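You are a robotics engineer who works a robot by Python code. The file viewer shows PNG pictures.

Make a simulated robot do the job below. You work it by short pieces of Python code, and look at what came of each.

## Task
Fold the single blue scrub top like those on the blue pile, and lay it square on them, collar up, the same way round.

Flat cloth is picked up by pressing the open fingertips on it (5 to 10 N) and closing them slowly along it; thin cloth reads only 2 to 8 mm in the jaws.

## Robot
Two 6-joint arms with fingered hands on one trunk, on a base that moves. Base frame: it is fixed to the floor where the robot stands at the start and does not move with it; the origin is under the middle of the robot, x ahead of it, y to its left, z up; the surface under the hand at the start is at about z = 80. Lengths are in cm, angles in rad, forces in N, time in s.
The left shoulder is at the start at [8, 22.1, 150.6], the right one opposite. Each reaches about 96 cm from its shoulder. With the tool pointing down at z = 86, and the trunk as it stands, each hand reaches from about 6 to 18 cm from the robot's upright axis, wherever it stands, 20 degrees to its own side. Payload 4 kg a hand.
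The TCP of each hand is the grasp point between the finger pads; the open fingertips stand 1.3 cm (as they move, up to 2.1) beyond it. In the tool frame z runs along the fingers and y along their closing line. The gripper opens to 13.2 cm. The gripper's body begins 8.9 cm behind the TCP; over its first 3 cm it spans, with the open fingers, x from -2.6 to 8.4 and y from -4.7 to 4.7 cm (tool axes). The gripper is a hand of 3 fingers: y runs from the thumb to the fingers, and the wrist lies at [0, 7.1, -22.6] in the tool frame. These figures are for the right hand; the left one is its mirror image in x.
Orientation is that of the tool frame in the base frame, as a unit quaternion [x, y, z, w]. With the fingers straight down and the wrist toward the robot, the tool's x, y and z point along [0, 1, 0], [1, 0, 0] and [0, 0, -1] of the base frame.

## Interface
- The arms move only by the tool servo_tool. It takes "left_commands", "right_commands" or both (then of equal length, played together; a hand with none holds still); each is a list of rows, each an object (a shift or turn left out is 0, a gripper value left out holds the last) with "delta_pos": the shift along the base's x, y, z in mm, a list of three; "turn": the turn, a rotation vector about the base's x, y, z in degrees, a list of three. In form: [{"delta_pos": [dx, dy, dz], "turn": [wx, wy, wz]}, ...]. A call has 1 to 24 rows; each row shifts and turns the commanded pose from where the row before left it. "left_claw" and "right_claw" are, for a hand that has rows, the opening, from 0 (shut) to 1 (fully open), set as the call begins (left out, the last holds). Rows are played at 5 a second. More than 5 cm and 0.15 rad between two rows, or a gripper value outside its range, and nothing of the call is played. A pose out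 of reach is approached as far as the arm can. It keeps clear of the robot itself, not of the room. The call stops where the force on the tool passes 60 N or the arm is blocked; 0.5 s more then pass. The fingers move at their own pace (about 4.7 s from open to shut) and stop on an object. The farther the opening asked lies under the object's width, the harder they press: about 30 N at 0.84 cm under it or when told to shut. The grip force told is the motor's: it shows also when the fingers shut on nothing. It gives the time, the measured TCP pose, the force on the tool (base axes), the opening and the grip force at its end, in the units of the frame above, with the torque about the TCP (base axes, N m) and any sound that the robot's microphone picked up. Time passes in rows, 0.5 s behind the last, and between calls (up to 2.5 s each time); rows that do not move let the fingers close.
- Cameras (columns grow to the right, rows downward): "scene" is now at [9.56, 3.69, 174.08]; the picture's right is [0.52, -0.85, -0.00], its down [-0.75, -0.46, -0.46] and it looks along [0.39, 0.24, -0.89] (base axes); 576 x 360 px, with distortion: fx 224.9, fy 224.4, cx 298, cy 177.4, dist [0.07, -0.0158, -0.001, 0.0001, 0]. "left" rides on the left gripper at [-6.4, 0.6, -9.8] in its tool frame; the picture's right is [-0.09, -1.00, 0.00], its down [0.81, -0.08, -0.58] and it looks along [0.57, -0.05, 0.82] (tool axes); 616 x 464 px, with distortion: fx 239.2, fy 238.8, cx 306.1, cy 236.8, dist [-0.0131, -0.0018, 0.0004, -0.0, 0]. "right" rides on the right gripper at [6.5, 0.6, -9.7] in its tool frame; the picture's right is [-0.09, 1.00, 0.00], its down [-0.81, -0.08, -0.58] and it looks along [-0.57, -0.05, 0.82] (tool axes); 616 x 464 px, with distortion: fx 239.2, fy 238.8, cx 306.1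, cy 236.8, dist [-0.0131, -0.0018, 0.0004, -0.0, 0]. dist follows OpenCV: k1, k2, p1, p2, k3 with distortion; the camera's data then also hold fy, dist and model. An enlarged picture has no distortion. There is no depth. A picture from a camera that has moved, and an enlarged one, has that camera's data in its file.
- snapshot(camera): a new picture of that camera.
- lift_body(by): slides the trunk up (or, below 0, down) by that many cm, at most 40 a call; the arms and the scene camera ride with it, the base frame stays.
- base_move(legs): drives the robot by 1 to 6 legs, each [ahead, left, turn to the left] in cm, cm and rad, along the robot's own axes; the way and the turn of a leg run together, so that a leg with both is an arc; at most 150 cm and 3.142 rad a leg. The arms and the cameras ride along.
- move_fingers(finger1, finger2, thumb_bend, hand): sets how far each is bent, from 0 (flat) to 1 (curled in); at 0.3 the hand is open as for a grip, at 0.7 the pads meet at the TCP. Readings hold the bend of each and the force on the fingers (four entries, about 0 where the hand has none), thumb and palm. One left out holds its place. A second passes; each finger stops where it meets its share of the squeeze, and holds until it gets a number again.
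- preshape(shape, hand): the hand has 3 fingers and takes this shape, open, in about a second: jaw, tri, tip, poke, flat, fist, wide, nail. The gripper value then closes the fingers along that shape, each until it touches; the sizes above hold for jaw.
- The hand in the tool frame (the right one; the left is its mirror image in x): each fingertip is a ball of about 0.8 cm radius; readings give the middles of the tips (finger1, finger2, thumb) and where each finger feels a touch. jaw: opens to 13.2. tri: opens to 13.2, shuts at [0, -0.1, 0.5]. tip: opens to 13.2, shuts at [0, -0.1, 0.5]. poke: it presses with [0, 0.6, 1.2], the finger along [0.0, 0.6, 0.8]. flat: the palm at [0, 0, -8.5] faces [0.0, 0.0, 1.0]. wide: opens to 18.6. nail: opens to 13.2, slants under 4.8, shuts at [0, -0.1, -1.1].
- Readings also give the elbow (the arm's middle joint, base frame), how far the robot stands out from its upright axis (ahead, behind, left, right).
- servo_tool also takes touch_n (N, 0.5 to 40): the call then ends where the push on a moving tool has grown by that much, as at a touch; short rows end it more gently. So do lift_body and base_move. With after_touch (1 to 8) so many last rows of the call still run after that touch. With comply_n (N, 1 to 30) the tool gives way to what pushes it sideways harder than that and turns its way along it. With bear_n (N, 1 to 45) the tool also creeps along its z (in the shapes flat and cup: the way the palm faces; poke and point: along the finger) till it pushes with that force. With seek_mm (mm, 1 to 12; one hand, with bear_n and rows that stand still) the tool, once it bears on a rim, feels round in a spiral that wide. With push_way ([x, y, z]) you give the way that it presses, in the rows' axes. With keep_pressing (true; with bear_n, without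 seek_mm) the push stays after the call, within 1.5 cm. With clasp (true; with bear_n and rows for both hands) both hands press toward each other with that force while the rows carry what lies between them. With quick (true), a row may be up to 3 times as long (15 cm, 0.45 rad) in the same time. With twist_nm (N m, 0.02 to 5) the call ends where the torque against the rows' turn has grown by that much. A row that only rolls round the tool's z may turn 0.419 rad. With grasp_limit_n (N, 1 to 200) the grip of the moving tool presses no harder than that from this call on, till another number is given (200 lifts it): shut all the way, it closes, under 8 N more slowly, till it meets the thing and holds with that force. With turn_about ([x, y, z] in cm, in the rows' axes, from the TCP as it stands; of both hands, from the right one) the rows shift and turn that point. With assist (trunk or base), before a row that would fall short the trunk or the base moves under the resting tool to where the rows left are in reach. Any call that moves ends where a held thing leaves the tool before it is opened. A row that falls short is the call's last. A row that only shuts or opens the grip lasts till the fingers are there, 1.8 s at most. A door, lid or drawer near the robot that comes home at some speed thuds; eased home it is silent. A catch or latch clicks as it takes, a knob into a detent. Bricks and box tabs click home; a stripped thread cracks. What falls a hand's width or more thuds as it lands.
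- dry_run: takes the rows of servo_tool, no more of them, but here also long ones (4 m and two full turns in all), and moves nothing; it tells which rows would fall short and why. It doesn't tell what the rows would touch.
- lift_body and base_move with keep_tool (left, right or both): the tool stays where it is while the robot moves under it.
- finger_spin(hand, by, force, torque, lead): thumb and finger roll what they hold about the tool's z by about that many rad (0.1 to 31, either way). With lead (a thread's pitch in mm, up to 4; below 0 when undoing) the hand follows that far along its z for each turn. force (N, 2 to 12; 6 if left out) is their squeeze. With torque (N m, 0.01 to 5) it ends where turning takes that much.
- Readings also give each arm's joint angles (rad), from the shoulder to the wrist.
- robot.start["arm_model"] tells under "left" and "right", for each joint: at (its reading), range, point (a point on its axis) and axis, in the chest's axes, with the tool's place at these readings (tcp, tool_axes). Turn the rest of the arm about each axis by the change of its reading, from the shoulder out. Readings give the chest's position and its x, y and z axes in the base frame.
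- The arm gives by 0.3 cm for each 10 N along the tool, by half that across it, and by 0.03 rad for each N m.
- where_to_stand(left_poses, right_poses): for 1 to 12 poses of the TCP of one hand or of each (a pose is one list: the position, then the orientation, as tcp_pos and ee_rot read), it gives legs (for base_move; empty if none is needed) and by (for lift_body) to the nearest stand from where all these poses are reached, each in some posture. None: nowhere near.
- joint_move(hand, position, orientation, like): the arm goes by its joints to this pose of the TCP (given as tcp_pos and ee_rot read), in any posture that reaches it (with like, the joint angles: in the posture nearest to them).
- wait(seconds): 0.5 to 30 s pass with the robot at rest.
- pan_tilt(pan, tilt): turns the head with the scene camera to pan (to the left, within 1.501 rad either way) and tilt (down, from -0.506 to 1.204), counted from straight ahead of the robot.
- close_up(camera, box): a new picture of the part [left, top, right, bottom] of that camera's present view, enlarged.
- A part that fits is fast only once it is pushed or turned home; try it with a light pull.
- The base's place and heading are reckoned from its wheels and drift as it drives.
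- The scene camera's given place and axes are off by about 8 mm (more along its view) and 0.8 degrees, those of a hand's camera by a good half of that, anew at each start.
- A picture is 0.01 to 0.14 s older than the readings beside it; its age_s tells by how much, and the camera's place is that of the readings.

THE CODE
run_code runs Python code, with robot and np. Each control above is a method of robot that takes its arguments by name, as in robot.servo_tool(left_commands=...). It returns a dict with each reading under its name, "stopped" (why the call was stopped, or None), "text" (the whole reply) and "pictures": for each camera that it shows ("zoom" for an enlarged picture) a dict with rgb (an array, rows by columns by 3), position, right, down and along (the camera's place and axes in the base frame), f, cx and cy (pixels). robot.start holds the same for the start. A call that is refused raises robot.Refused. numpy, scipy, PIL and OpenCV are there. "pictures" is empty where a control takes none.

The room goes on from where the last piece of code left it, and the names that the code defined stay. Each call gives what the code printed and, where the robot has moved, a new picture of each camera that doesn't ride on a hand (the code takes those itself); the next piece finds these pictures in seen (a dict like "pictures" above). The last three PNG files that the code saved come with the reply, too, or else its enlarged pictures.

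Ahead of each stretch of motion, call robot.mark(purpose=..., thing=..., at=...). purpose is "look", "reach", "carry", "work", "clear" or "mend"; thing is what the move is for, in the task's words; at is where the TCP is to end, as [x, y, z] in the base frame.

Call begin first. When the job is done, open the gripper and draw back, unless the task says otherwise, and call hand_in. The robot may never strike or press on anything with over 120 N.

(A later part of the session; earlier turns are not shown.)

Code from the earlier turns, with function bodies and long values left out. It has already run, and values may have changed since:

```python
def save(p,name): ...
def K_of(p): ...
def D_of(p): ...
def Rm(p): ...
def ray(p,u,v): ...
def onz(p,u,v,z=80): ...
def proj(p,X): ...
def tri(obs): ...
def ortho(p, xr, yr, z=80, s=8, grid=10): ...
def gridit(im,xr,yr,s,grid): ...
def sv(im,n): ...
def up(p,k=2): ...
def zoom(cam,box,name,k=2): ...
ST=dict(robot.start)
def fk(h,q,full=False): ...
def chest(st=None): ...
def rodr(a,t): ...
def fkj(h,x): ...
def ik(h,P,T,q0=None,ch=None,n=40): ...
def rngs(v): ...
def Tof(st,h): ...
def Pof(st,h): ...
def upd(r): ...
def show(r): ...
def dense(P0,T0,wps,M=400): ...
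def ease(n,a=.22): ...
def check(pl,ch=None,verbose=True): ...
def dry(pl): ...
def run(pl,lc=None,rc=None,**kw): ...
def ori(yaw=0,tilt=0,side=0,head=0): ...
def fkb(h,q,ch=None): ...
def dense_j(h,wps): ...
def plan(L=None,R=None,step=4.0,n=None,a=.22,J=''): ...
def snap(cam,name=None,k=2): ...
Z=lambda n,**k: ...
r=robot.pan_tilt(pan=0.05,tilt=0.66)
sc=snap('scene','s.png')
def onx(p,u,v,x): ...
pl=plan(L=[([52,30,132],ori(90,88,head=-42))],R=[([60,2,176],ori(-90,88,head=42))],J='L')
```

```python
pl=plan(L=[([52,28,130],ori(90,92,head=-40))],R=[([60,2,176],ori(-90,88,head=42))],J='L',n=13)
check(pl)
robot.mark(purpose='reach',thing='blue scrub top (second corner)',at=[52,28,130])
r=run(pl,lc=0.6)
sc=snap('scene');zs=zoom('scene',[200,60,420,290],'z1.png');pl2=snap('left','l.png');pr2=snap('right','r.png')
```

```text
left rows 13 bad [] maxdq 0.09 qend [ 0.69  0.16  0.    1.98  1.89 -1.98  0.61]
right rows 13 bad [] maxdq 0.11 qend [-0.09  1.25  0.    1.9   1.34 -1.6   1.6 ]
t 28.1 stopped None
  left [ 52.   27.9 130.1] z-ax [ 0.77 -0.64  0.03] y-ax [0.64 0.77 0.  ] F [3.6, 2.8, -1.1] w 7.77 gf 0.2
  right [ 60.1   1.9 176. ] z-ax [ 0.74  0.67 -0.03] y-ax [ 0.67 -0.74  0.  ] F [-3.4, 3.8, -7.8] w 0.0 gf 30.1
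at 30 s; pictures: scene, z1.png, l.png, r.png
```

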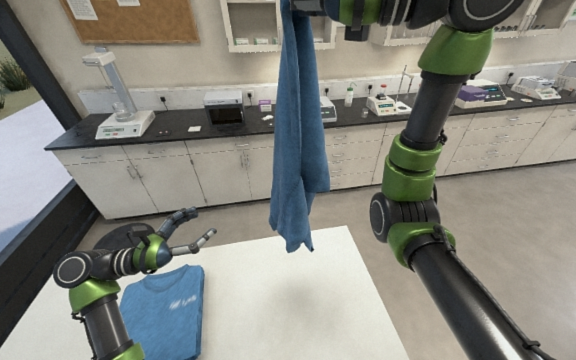

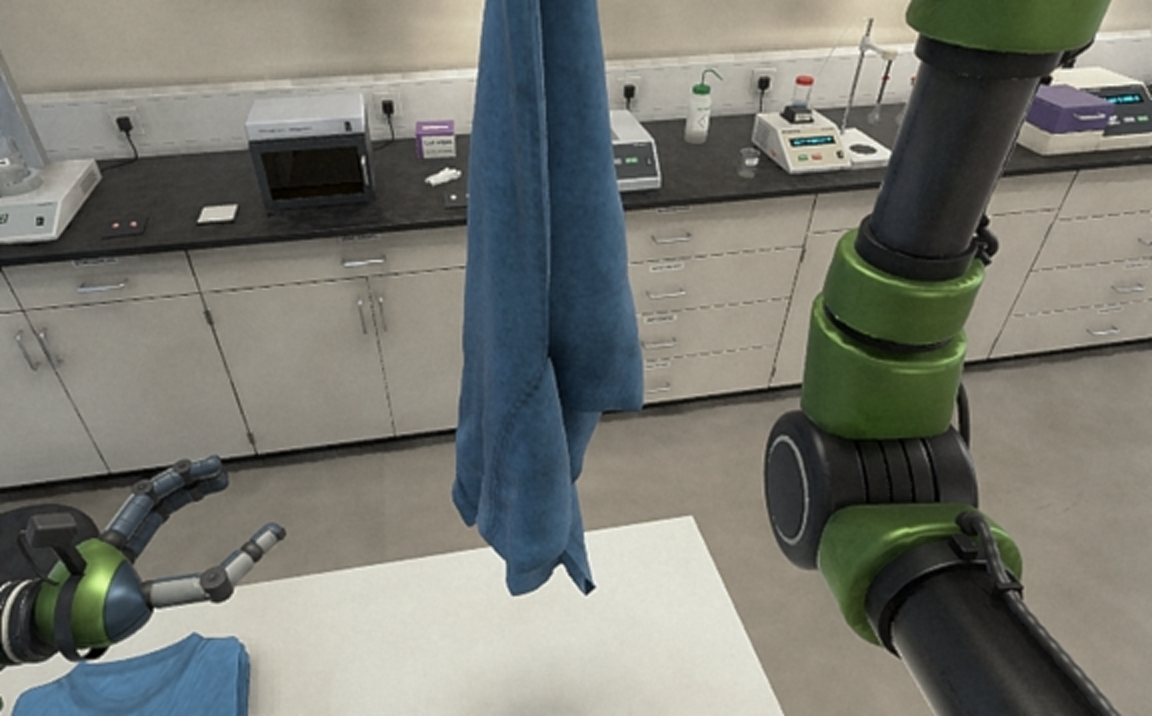

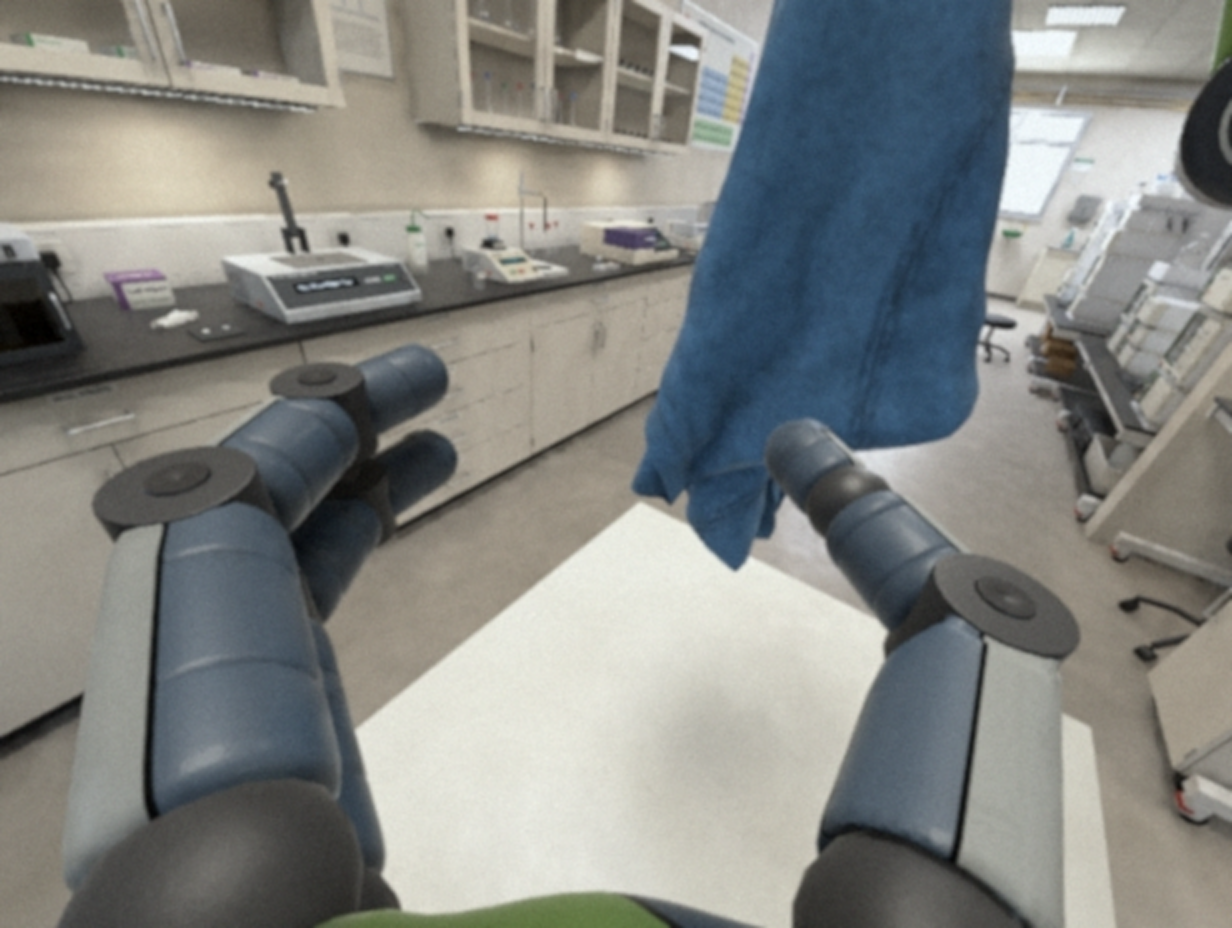

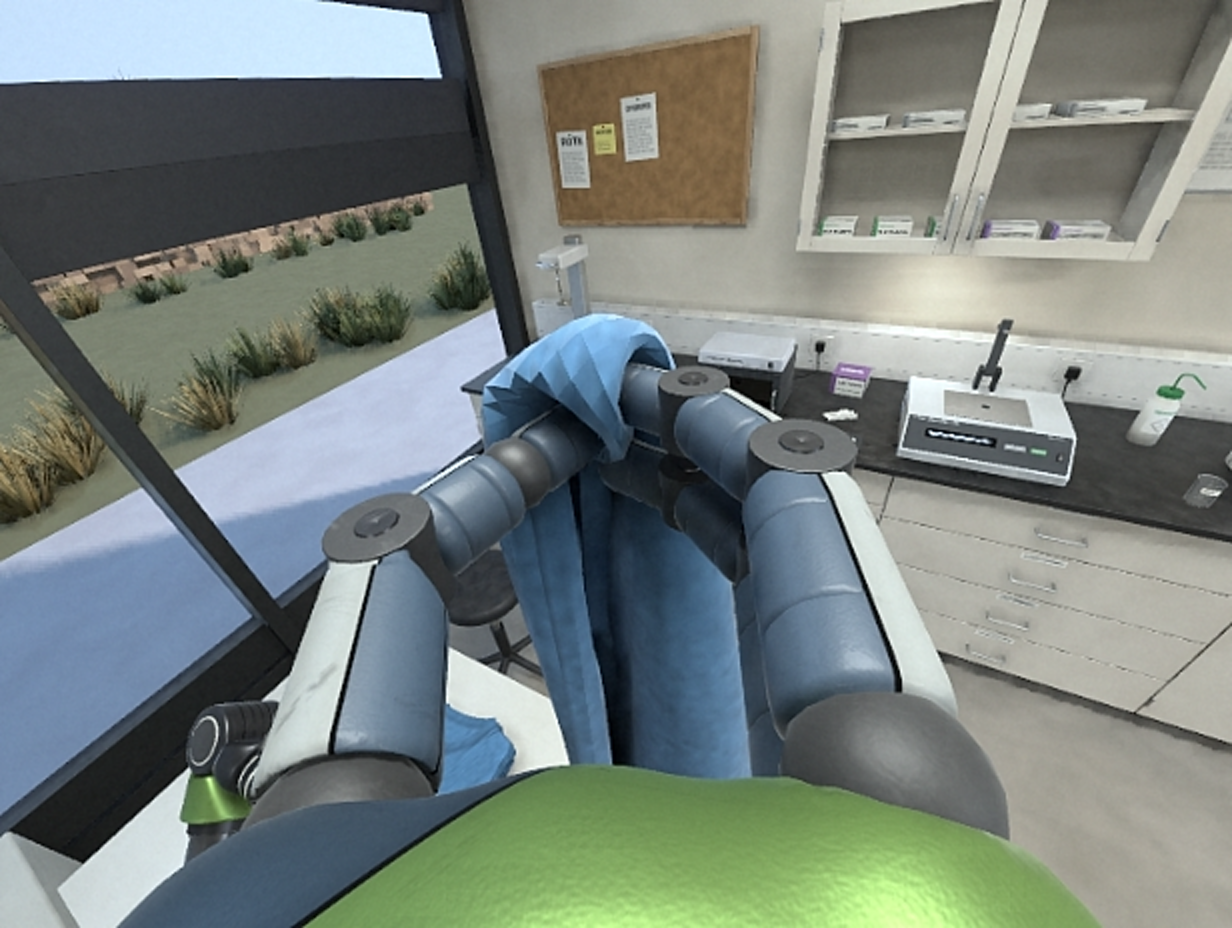

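```python
za=zoom('scene',[265,150,345,210],'z1.png')
zb=zoom('scene',[260,195,340,260],'z2.png')
zc=zoom('scene',[260,0,350,90],'z3.png')
```

```text
at 30 s; pictures: z1.png, z2.png, z3.png
```

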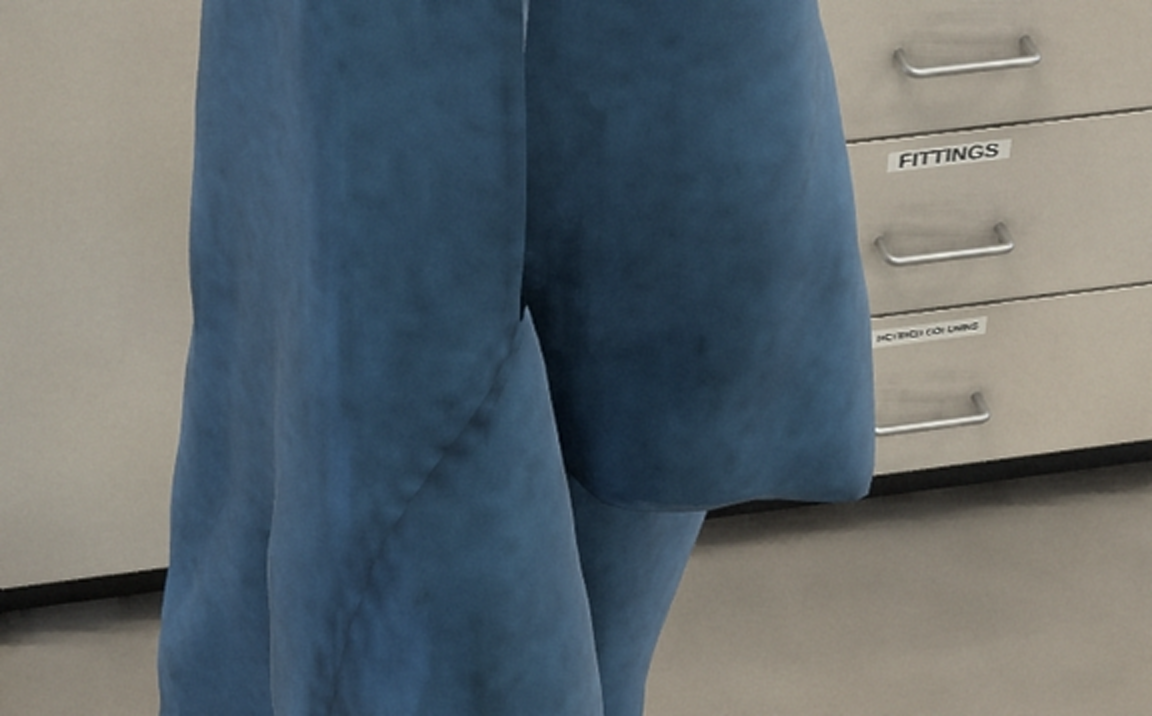

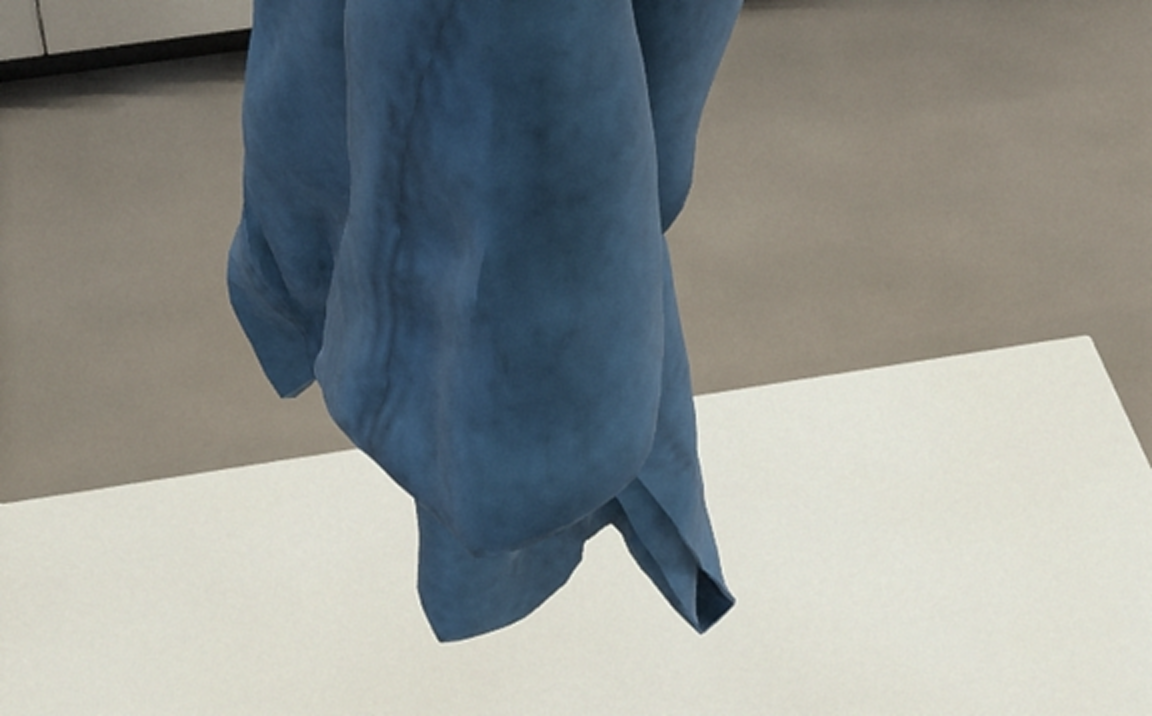

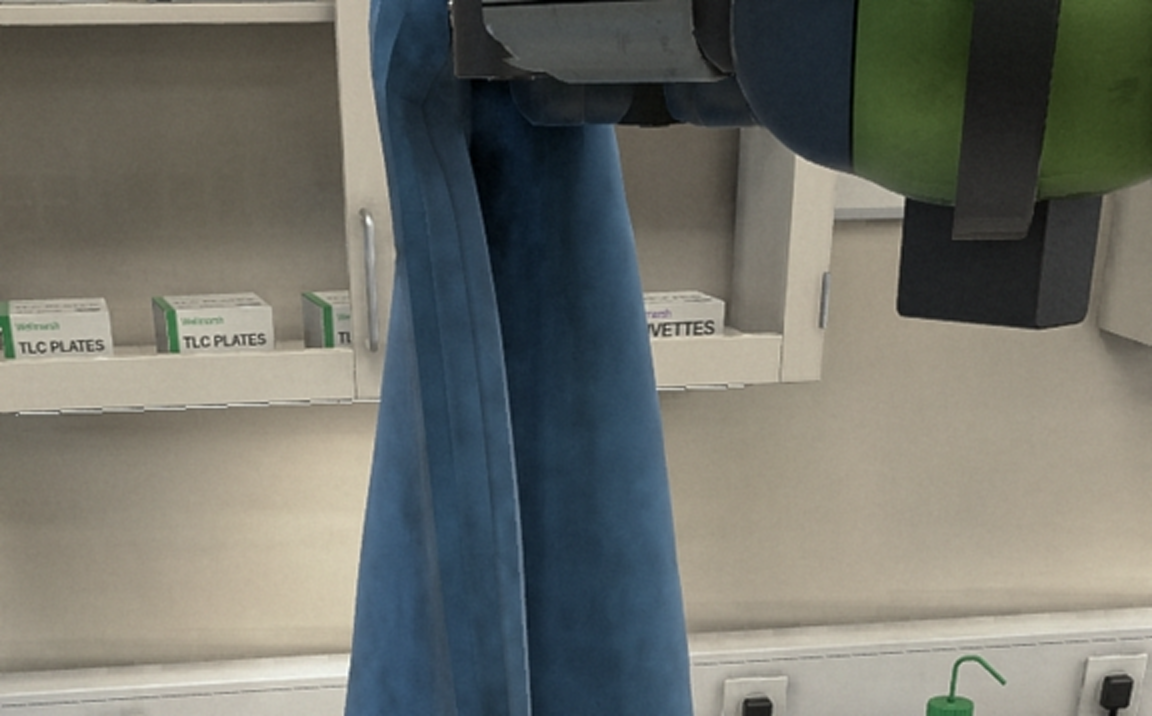

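```python
zd=zoom('left',[305,60,515,295],'z1.png')
ze=zoom('right',[220,140,400,390],'z2.png')
zf=zoom('scene',[260,70,350,170],'z3.png')
```

```text
at 30 s; pictures: z1.png, z2.png, z3.png
```

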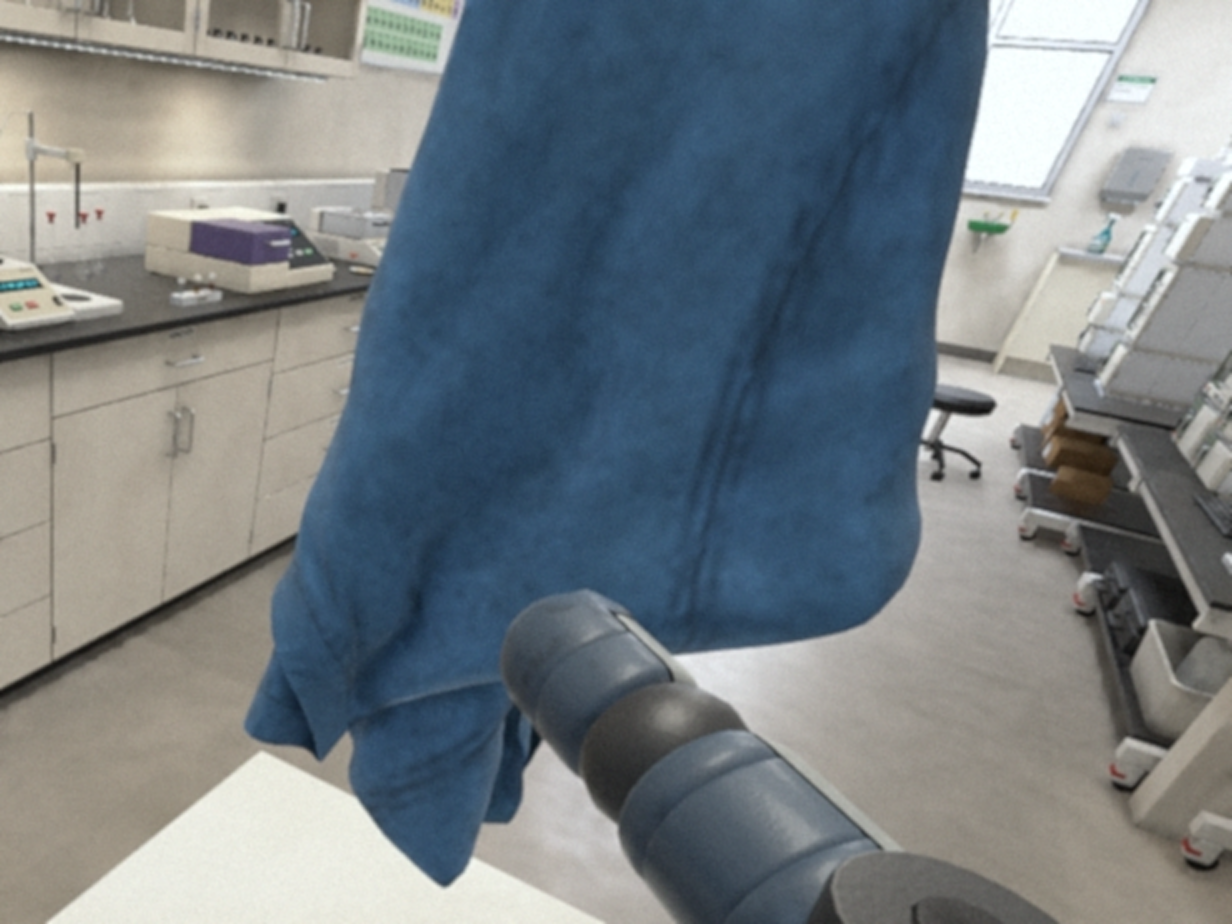

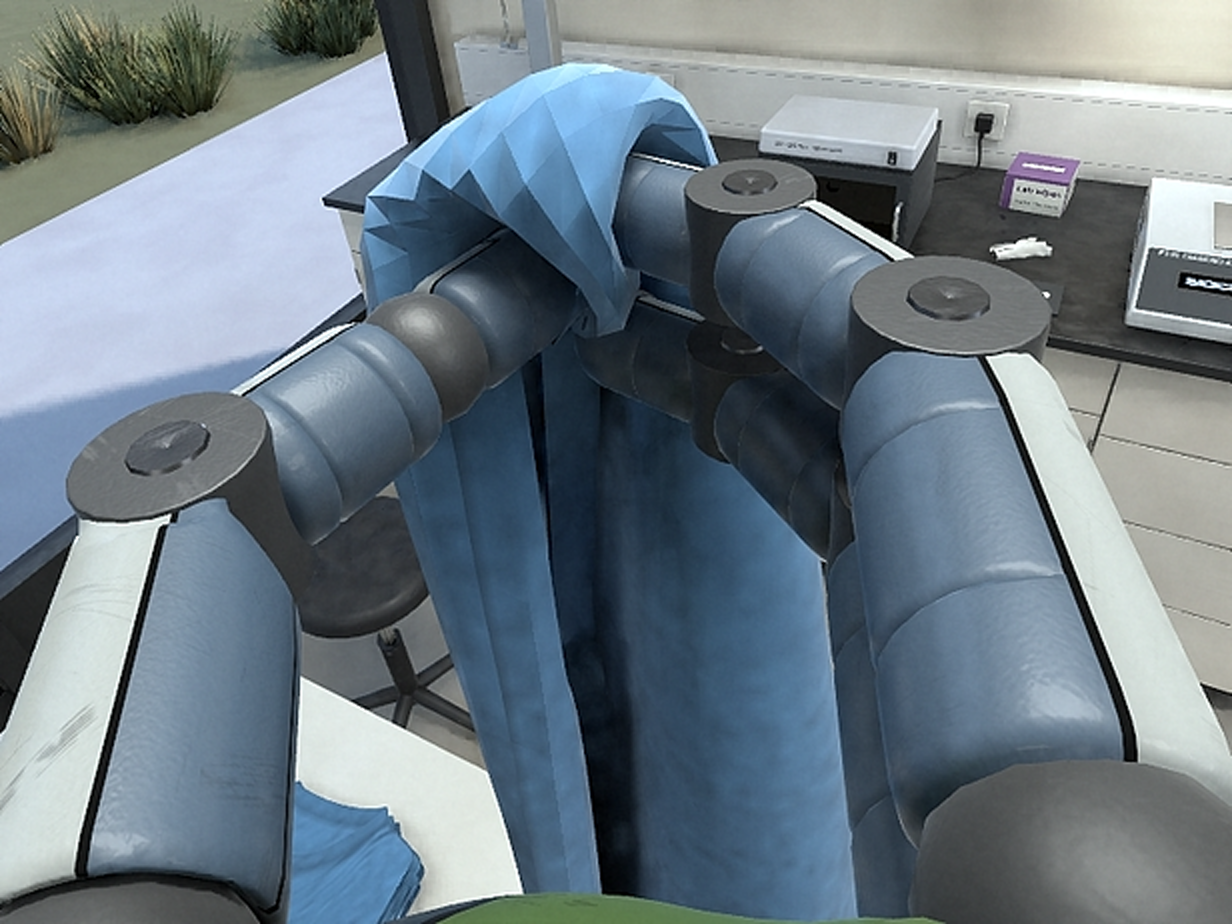

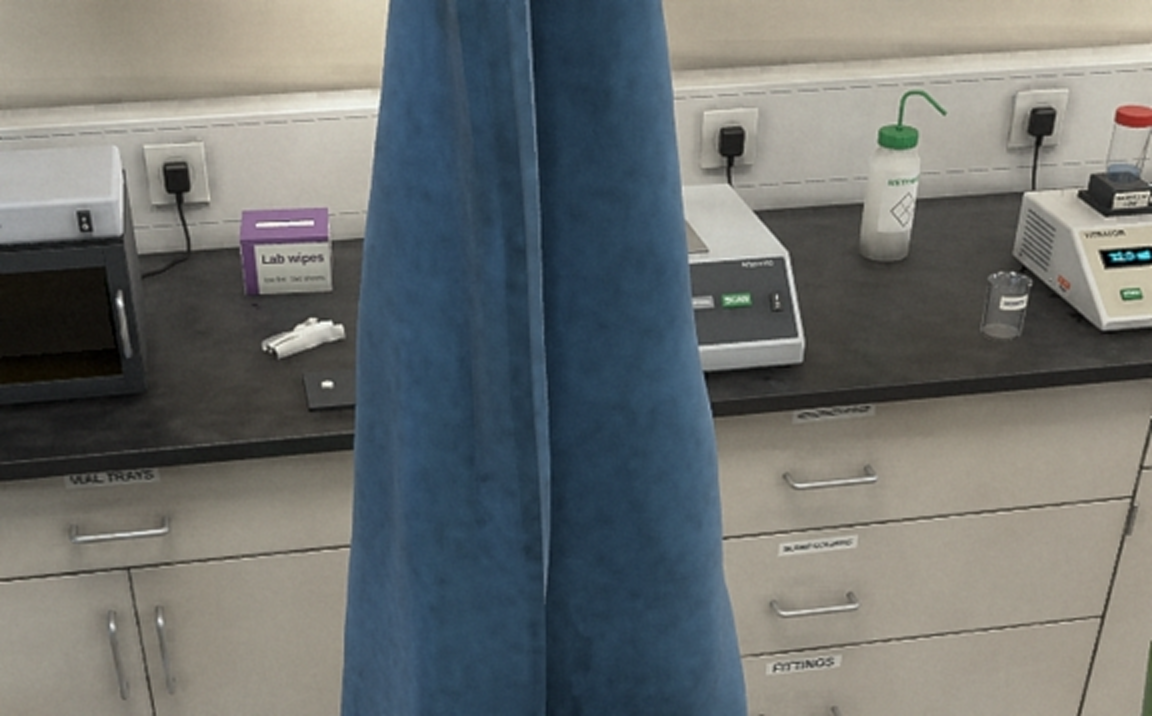

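```python
def T2(a,ua,b,ub):
    X,e=tri([(a,ua[0]/2,ua[1]/2),(b,ub[0]/2,ub[1]/2)]);return X.round(1),round(float(e[0]),2)
def epi(a,ua,b,ds):
    d=ray(a,ua[0]/2,ua[1]/2);X=np.array(a['position'])+np.outer(ds,d)
    for x,uv in zip(X,proj(b,X)*2): print('   ',x.round(1),uv.round(0))
print('armhole top',T2(zd,(690,650),zb,(372,450)))
print('collar pt',T2(zd,(325,757),zb,(290,398)),T2(zd,(325,757),zb,(315,378)),T2(zd,(248,735),zb,(290,398)))
print('other shoulder',T2(zd,(445,885),zb,(440,641)))
print('other sleeve',T2(zd,(500,822),zb,(702,632)))
for uv in [(690,650),(870,620),(918,530),(500,685),(350,720)]:
    print(uv);epi(zd,uv,zb,[28,31,34,37,40,43,46,50])
```

```text
armhole top (array([ 53.3,   7.4, 124.1]), 0.55)
collar pt (array([ 62.4,  11.3, 115.2]), 0.07) (array([ 63.2,  10.7, 114.8]), 0.38) (array([ 65.2,  11.8, 113.6]), 1.07)
other shoulder (array([ 58.4,   6.5, 108.8]), 0.02)
other sleeve (array([ 60.6,  -1.8, 106.7]), 0.0)
(690, 650)
    [ 52.   10.3 125. ] [251. 484.]
    [ 52.8   7.6 123.8] [360. 493.]
    [ 53.5   5.  122.6] [465. 501.]
    [ 54.3   2.3 121.4] [566. 509.]
    [ 55.1  -0.3 120.2] [664. 516.]
    [ 55.9  -2.9 119. ] [757. 524.]
    [ 56.6  -5.6 117.8] [848. 531.]
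    [ 57.7  -9.1 116.2] [964. 540.]
(870, 620)
    [ 48.9   8.7 127. ] [289. 543.]
    [ 49.3   5.9 126. ] [409. 558.]
    [ 49.8   3.2 125. ] [525. 572.]
    [ 50.2   0.4 124. ] [639. 585.]
    [ 50.6  -2.4 123. ] [749. 599.]
    [ 51.1  -5.2 122. ] [856. 612.]
    [ 51.5  -8.  121. ] [961. 624.]
    [ 52.1 -11.8 119.7] [1096.  641.]
(918, 530)
    [ 49.    8.1 129.2] [312. 483.]
    [ 49.5   5.2 128.4] [436. 492.]
    [ 49.9   2.4 127.7] [558. 501.]
    [ 50.4  -0.5 126.9] [677. 509.]
    [ 50.8  -3.4 126.2] [793. 518.]
    [ 51.3  -6.2 125.4] [907. 526.]
    [ 51.8  -9.1 124.6] [1018.  534.]
    [ 52.4 -12.9 123.6] [1162.  544.]
(500, 685)
    [ 55.6  12.8 122.8] [182. 421.]
    [ 56.8  10.5 121.3] [278. 424.]
    [ 57.9   8.1 119.9] [369. 427.]
    [ 59.1   5.8 118.4] [456. 429.]
    [ 60.3   3.4 117. ] [539. 431.]
    [ 61.4   1.1 115.6] [619. 434.]
    [ 62.6  -1.3 114.1] [695. 436.]
    [ 64.1  -4.4 112.2] [791. 439.]
(350, 720)
    [ 58.4  15.8 121. ] [102. 378.]
    [ 59.9  13.7 119.4] [187. 377.]
    [ 61.3  11.7 117.7] [267. 376.]
    [ 62.8   9.6 116.1] [343. 376.]
    [ 64.3   7.6 114.4] [415. 375.]
    [ 65.7   5.6 112.8] [483. 375.]
    [ 67.2   3.5 111.2] [548. 374.]
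    [ 69.1   0.8 109. ] [630. 374.]
at 30 s; pictures: none, as the robot has not moved
```

```python
G=np.array([53.3,7.8,125.6]);TG=ori(0,146,head=-52)
pre=G-9*TG[:,2]
print(pre,TG.round(2))
for q0 in (None,[0,0,0,1.5,0,0.3,0],[0,0,0,1.5,1.5,-.8,-1.5],[0,0,0,1.5,2.2,-.8,-2.2]):
    q,E=ik('left',pre,TG,q0=q0,n=100);print(q.round(2),round(E,2),fkb('left',q)[2].round(0)[[2,4]])
pl=plan(L=[([49,21,119],ori(40,122,head=-46)),(pre,TG)])
qs=check(pl);dry(pl);print(np.array(qs['left']).round(2))
```

```text
[ 50.20153825  11.76585019 118.13866185] [[ 0.79 -0.51  0.34]
 [ 0.62  0.65 -0.44]
 [-0.    0.56  0.83]]
[ 0.14 -0.15  0.    1.55  1.97 -1.13 -1.91] 0.0 [[  6.  22. 113.]
 [ 39.  26. 103.]]
[ 0.13 -0.15  0.    1.55 -1.17  1.13  1.23] 0.02 [[  6.  22. 113.]
 [ 39.  26. 103.]]
[ 0.14 -0.15  0.    1.55  1.97 -1.13 -1.91] 0.0 [[  6.  22. 113.]
 [ 39.  26. 103.]]
[ 0.14 -0.15  0.    1.55  1.97 -1.13 -1.91] 0.0 [[  6.  22. 113.]
 [ 39.  26. 103.]]
left rows 15 bad [] maxdq 0.23 qend [ 0.14 -0.15  0.    1.55  1.97 -1.13 -1.91]
every row is in reach
left fingertips at the last pose, as now bent (base frame): [[47.0, 13.9, 121.1], [48.9, 15.4, 121.1], [52.8, 8.4, 115.6]]
[[ 0.69  0.16  0.    1.98  1.88 -1.98  0.62]
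 [ 0.69  0.13  0.    1.97  1.86 -1.99  0.52]
 [ 0.69  0.09  0.    1.96  1.82 -2.    0.38]
 [ 0.68  0.04  0.    1.94  1.77 -2.    0.19]
 [ 0.67 -0.01  0.    1.91  1.71 -1.98 -0.04]
 [ 0.65 -0.05  0.    1.87  1.66 -1.95 -0.27]
 [ 0.63 -0.08  0.    1.83  1.62 -1.91 -0.48]
 [ 0.6  -0.1   0.    1.79  1.59 -1.86 -0.68]
 [ 0.56 -0.11  0.    1.76  1.58 -1.8  -0.86]
 [ 0.52 -0.13  0.    1.74  1.59 -1.7  -1.02]
 [ 0.46 -0.16  0.    1.72  1.63 -1.57 -1.18]
 [ 0.39 -0.18  0.    1.69  1.68 -1.45 -1.35]
 [ 0.3  -0.18  0.    1.65  1.77 -1.32 -1.54]
 [ 0.23 -0.17  0.    1.61  1.85 -1.23 -1.69]
 [ 0.17 -0.16  0.    1.57  1.92 -1.16 -1.82]
 [ 0.14 -0.15  0.    1.55  1.97 -1.13 -1.91]]
at 30 s; pictures: scene
```

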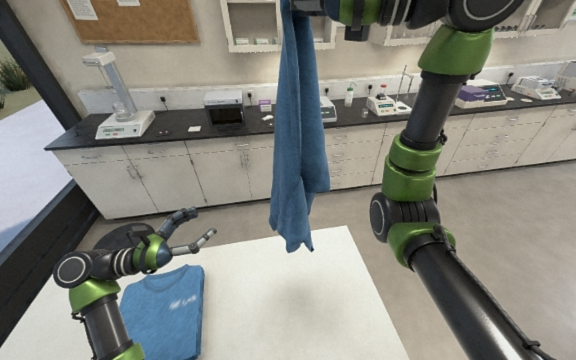

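```python
robot.mark(purpose='reach',thing='blue scrub top (shoulder)',at=[float(x) for x in G])
r=run(pl,lc=0.45)
pl3=snap('left','l.png');zs=zoom('scene',[240,185,350,290],'z1.png')
print(proj(pl3,[G,[53,7.6,124]])*2,proj(zs,[G,[53,7.6,124],Pof(ST,'left')])*2)
```

```text
t 33.5 stopped None
  left [ 50.2  11.8 118.1] z-ax [ 0.34 -0.44  0.83] y-ax [-0.51  0.65  0.56] F [5.6, 3.2, -2.4] w 5.95 gf 0.0
  right [ 60.    1.8 176. ] z-ax [ 0.74  0.67 -0.03] y-ax [ 0.67 -0.74  0.  ] F [-3.4, 3.9, -7.6] w 0.0 gf 29.9
[[613.63594926 335.39485271]
 [638.12556467 340.29509323]] [[469.86162501 337.44045207]
 [475.7278364  367.88115473]
 [377.76279866 503.83881045]]
at 34 s; pictures: scene, l.png, z1.png
```

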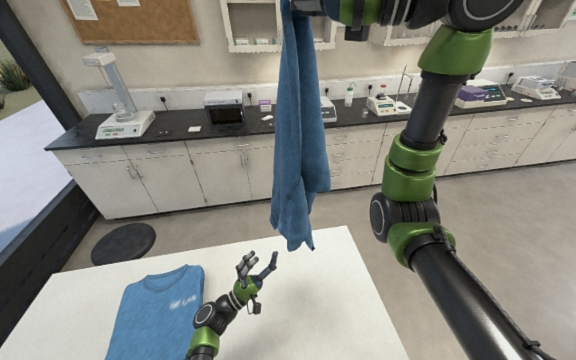

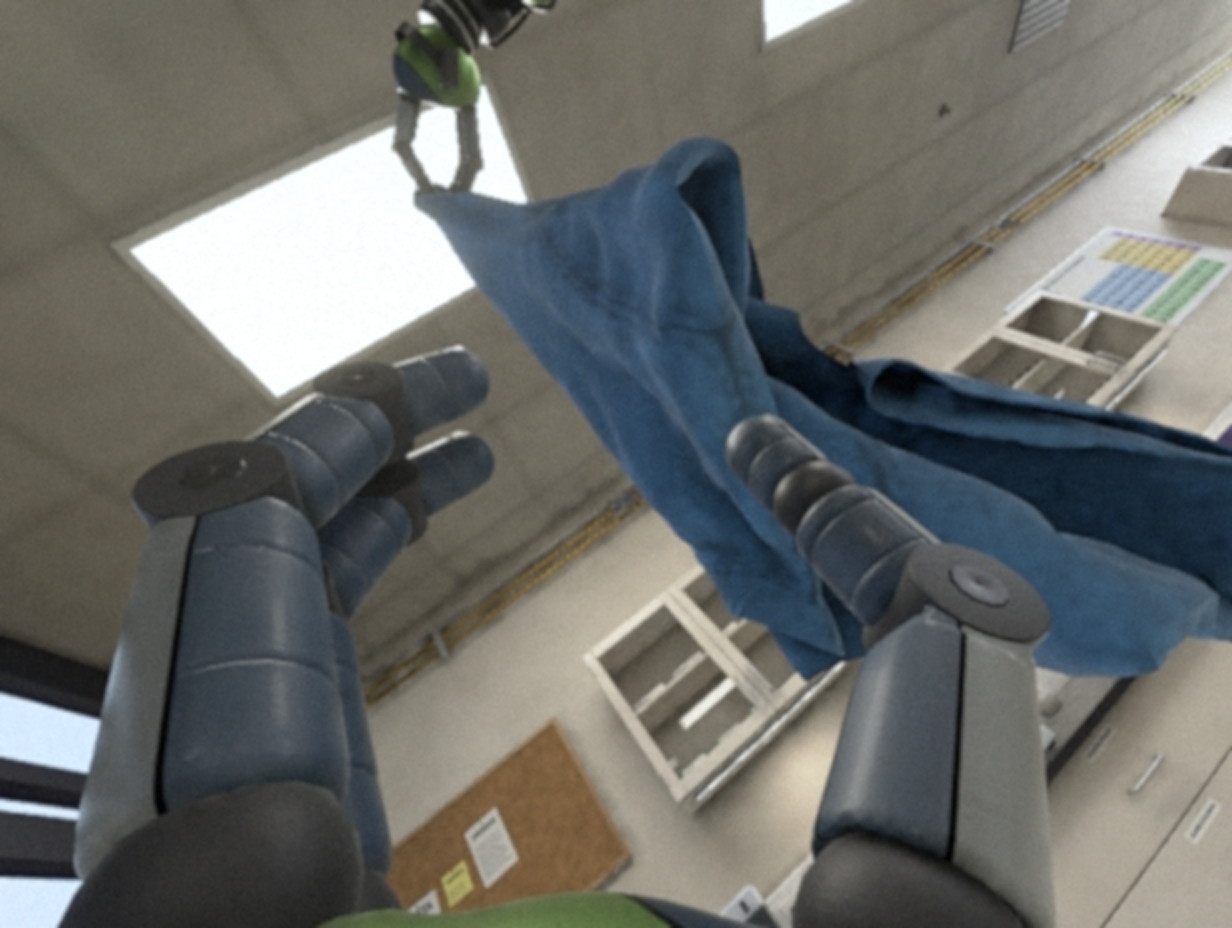

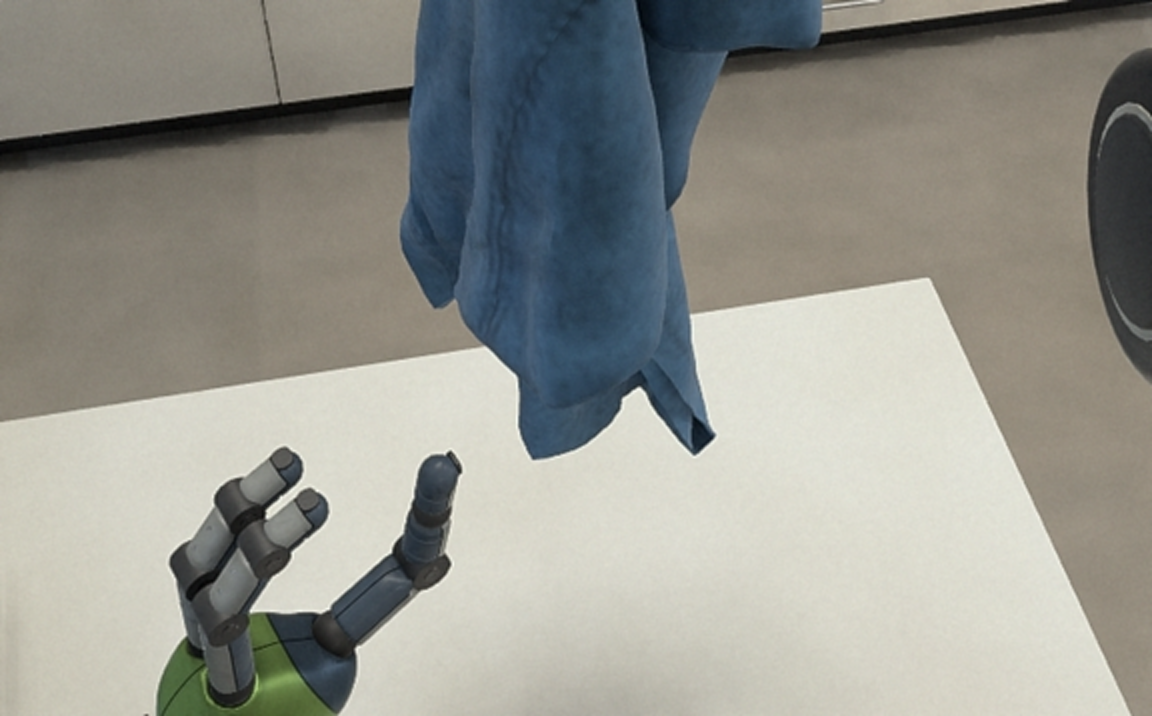

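```python
zg=zoom('left',[270,50,450,280],'z1.png')
for uv in [(690,650),(780,640),(870,620),(500,685)]:
    print(uv);epi(zd,uv,zg,[28,30,32,34,36,38])
print(T2(zd,(690,650),pl3,(690,328)),T2(zb,(372,450),pl3,(660,322)),T2(zd,(325,757),pl3,(838,658)))
```

```text
(690, 650)
    [ 52.   10.3 125. ] [295. 529.]
    [ 52.5   8.5 124.2] [399. 498.]
    [ 53.    6.7 123.4] [503. 467.]
    [ 53.5   5.  122.6] [607. 436.]
    [ 54.1   3.2 121.8] [712. 404.]
    [ 54.6   1.5 121. ] [818. 373.]
(780, 640)
    [ 50.3   9.4 125.9] [256. 417.]
    [ 50.7   7.6 125.2] [360. 376.]
    [ 51.1   5.8 124.4] [466. 334.]
    [ 51.5   4.  123.7] [573. 292.]
    [ 51.9   2.2 123. ] [681. 250.]
    [ 52.3   0.4 122.2] [790. 208.]
(870, 620)
    [ 48.9   8.7 127. ] [210. 309.]
    [ 49.2   6.9 126.3] [314. 259.]
    [ 49.5   5.  125.7] [419. 208.]
    [ 49.8   3.2 125. ] [526. 156.]
    [ 50.1   1.3 124.4] [634. 103.]
    [ 50.4  -0.6 123.7] [743.  50.]
(500, 685)
    [ 55.6  12.8 122.8] [350. 783.]
    [ 56.4  11.3 121.8] [451. 771.]
    [ 57.2   9.7 120.9] [550. 760.]
    [ 57.9   8.1 119.9] [650. 749.]
    [ 58.7   6.6 118.9] [748. 737.]
    [ 59.5   5.  118. ] [847. 726.]
(array([ 53.3,   6. , 123. ]), 0.09) (array([ 53.4,   6.9, 124.4]), 0.53) (array([ 63.3,  10.3, 114. ]), 0.23)
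at 34 s; pictures: z1.png
```

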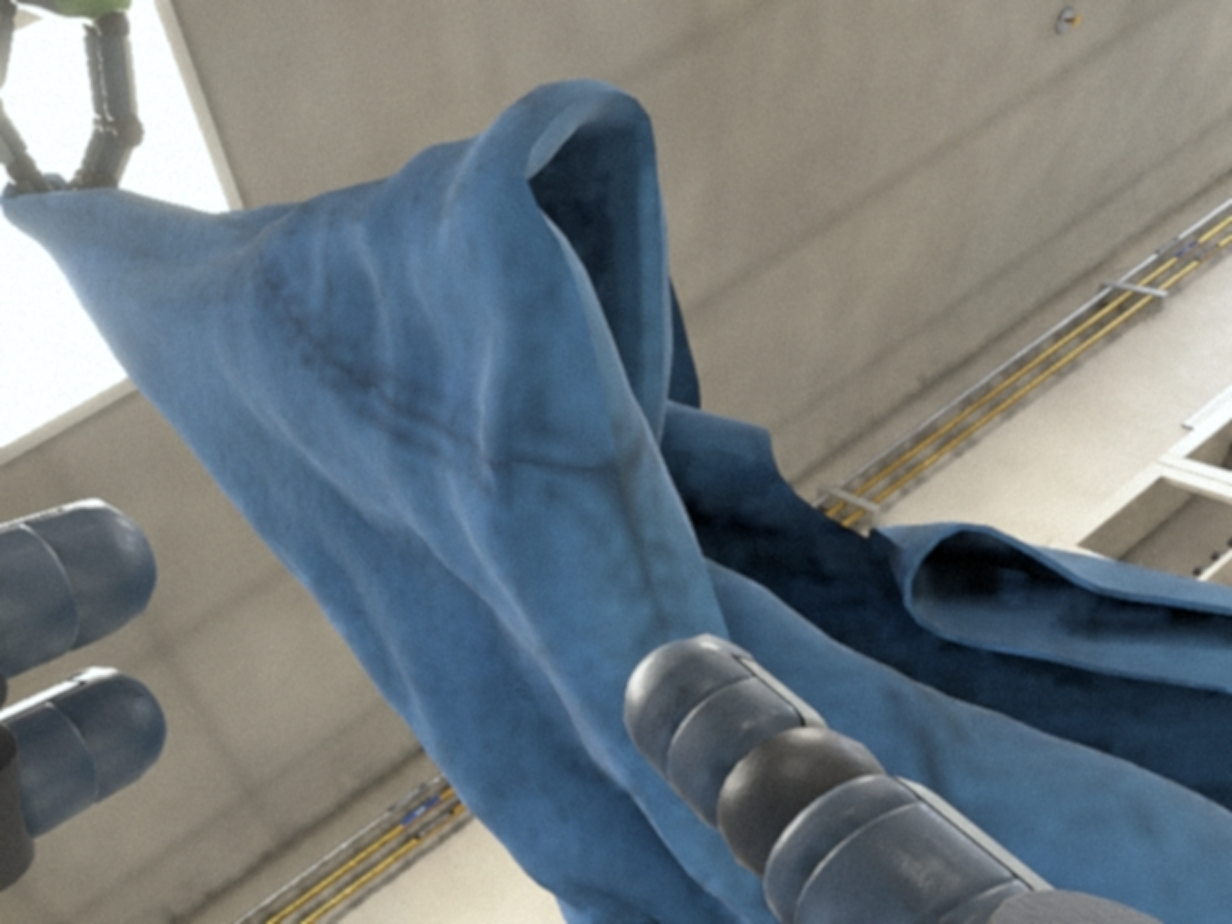

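```python
G=np.array([53.5,6.2,125.6]);TG=ori(0,158,head=-52)
pl=plan(L=[(G-4.5*TG[:,2]+np.array([-0.1,0.1,0]),ori(0,155,head=-52)),(G,TG)],step=2)
check(pl)
r=run(pl,lc=0.5)
pl3=snap('left','l.png');zs=zoom('scene',[240,185,350,290],'z1.png')
```

```text
left rows 6 bad [] maxdq 0.09 qend [-0.11 -0.03  0.    1.54  2.24 -0.94 -2.06]
t 35.2 stopped None
  left [ 53.5   6.3 125.6] z-ax [ 0.24 -0.29  0.93] y-ax [-0.57  0.73  0.38] F [6.1, 2.9, -3.1] w 6.5 gf 0.0
  right [ 60.1   1.8 176. ] z-ax [ 0.74  0.67 -0.03] y-ax [ 0.67 -0.74  0.  ] F [-3.4, 3.7, -7.8] w 0.0 gf 29.6
at 36 s; pictures: scene, l.png, z1.png
```

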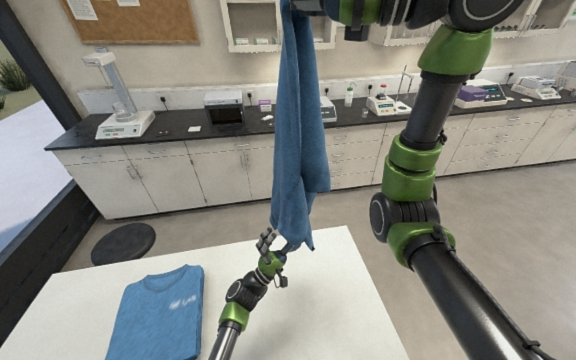

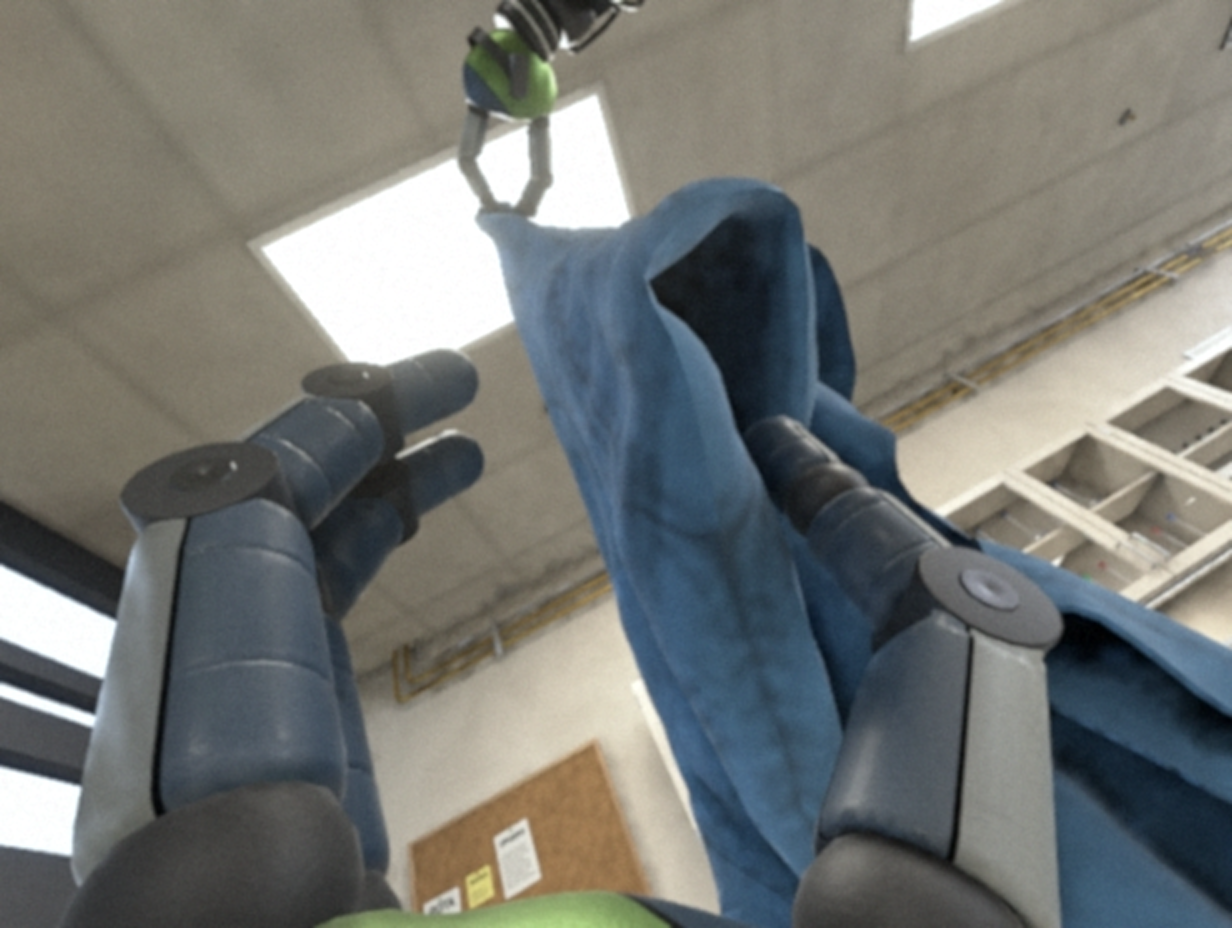

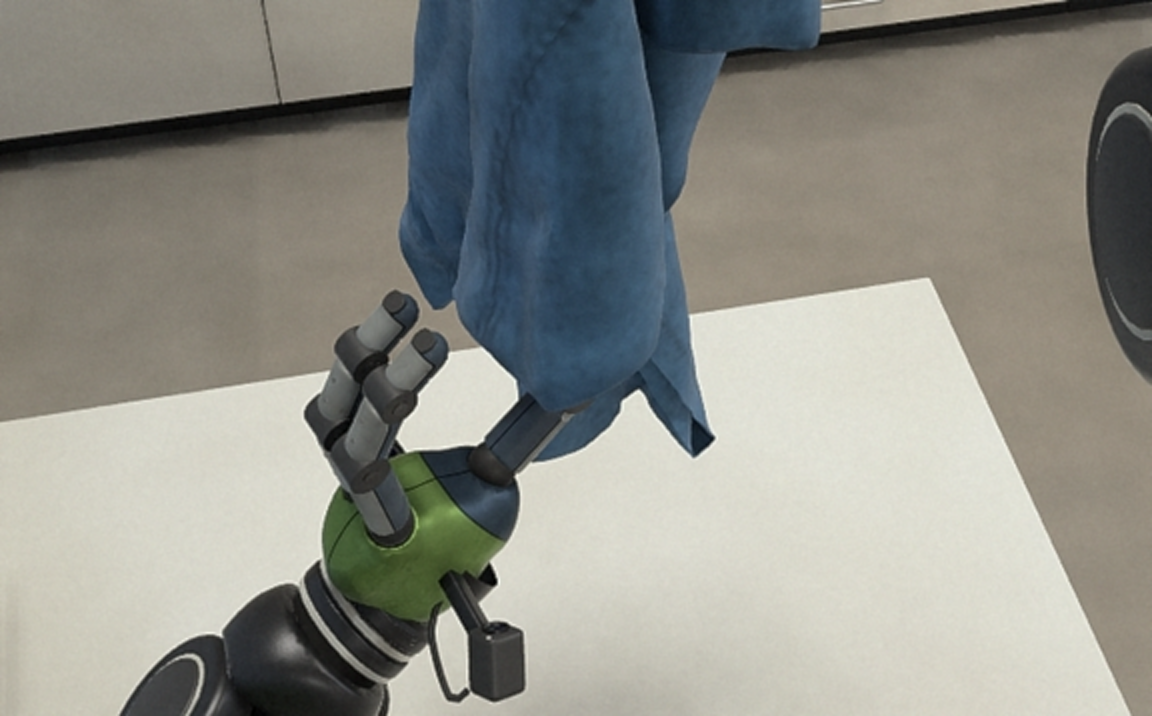

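```python
r=robot.servo_tool(left_commands=[dict(delta_pos=[0.4,-0.5,0.6])]*5+Z(7),left_claw=0);show(r);print(r['left_fingertips'])
pl3=snap('left','l.png');zs=zoom('scene',[240,185,350,290],'z1.png')
print(np.linalg.norm(Pof(ST,'left')-Pof(ST,'right')))
```

```text
t 41.0 stopped None
  left [ 53.6   6.  125.8] z-ax [ 0.24 -0.29  0.93] y-ax [-0.57  0.73  0.38] F [6.2, 3.0, -3.5] w 0.0 gf 29.8
  right [ 60.1   1.8 176. ] z-ax [ 0.74  0.67 -0.03] y-ax [ 0.67 -0.74  0.  ] F [-3.4, 4.0, -7.7] w 0.0 gf 29.7
[[-1.27, 0.43, 0.64], [1.19, 0.41, 0.63], [-0.05, -0.49, 0.4]]
50.83474992561681
at 42 s; pictures: scene, l.png, z1.png
```

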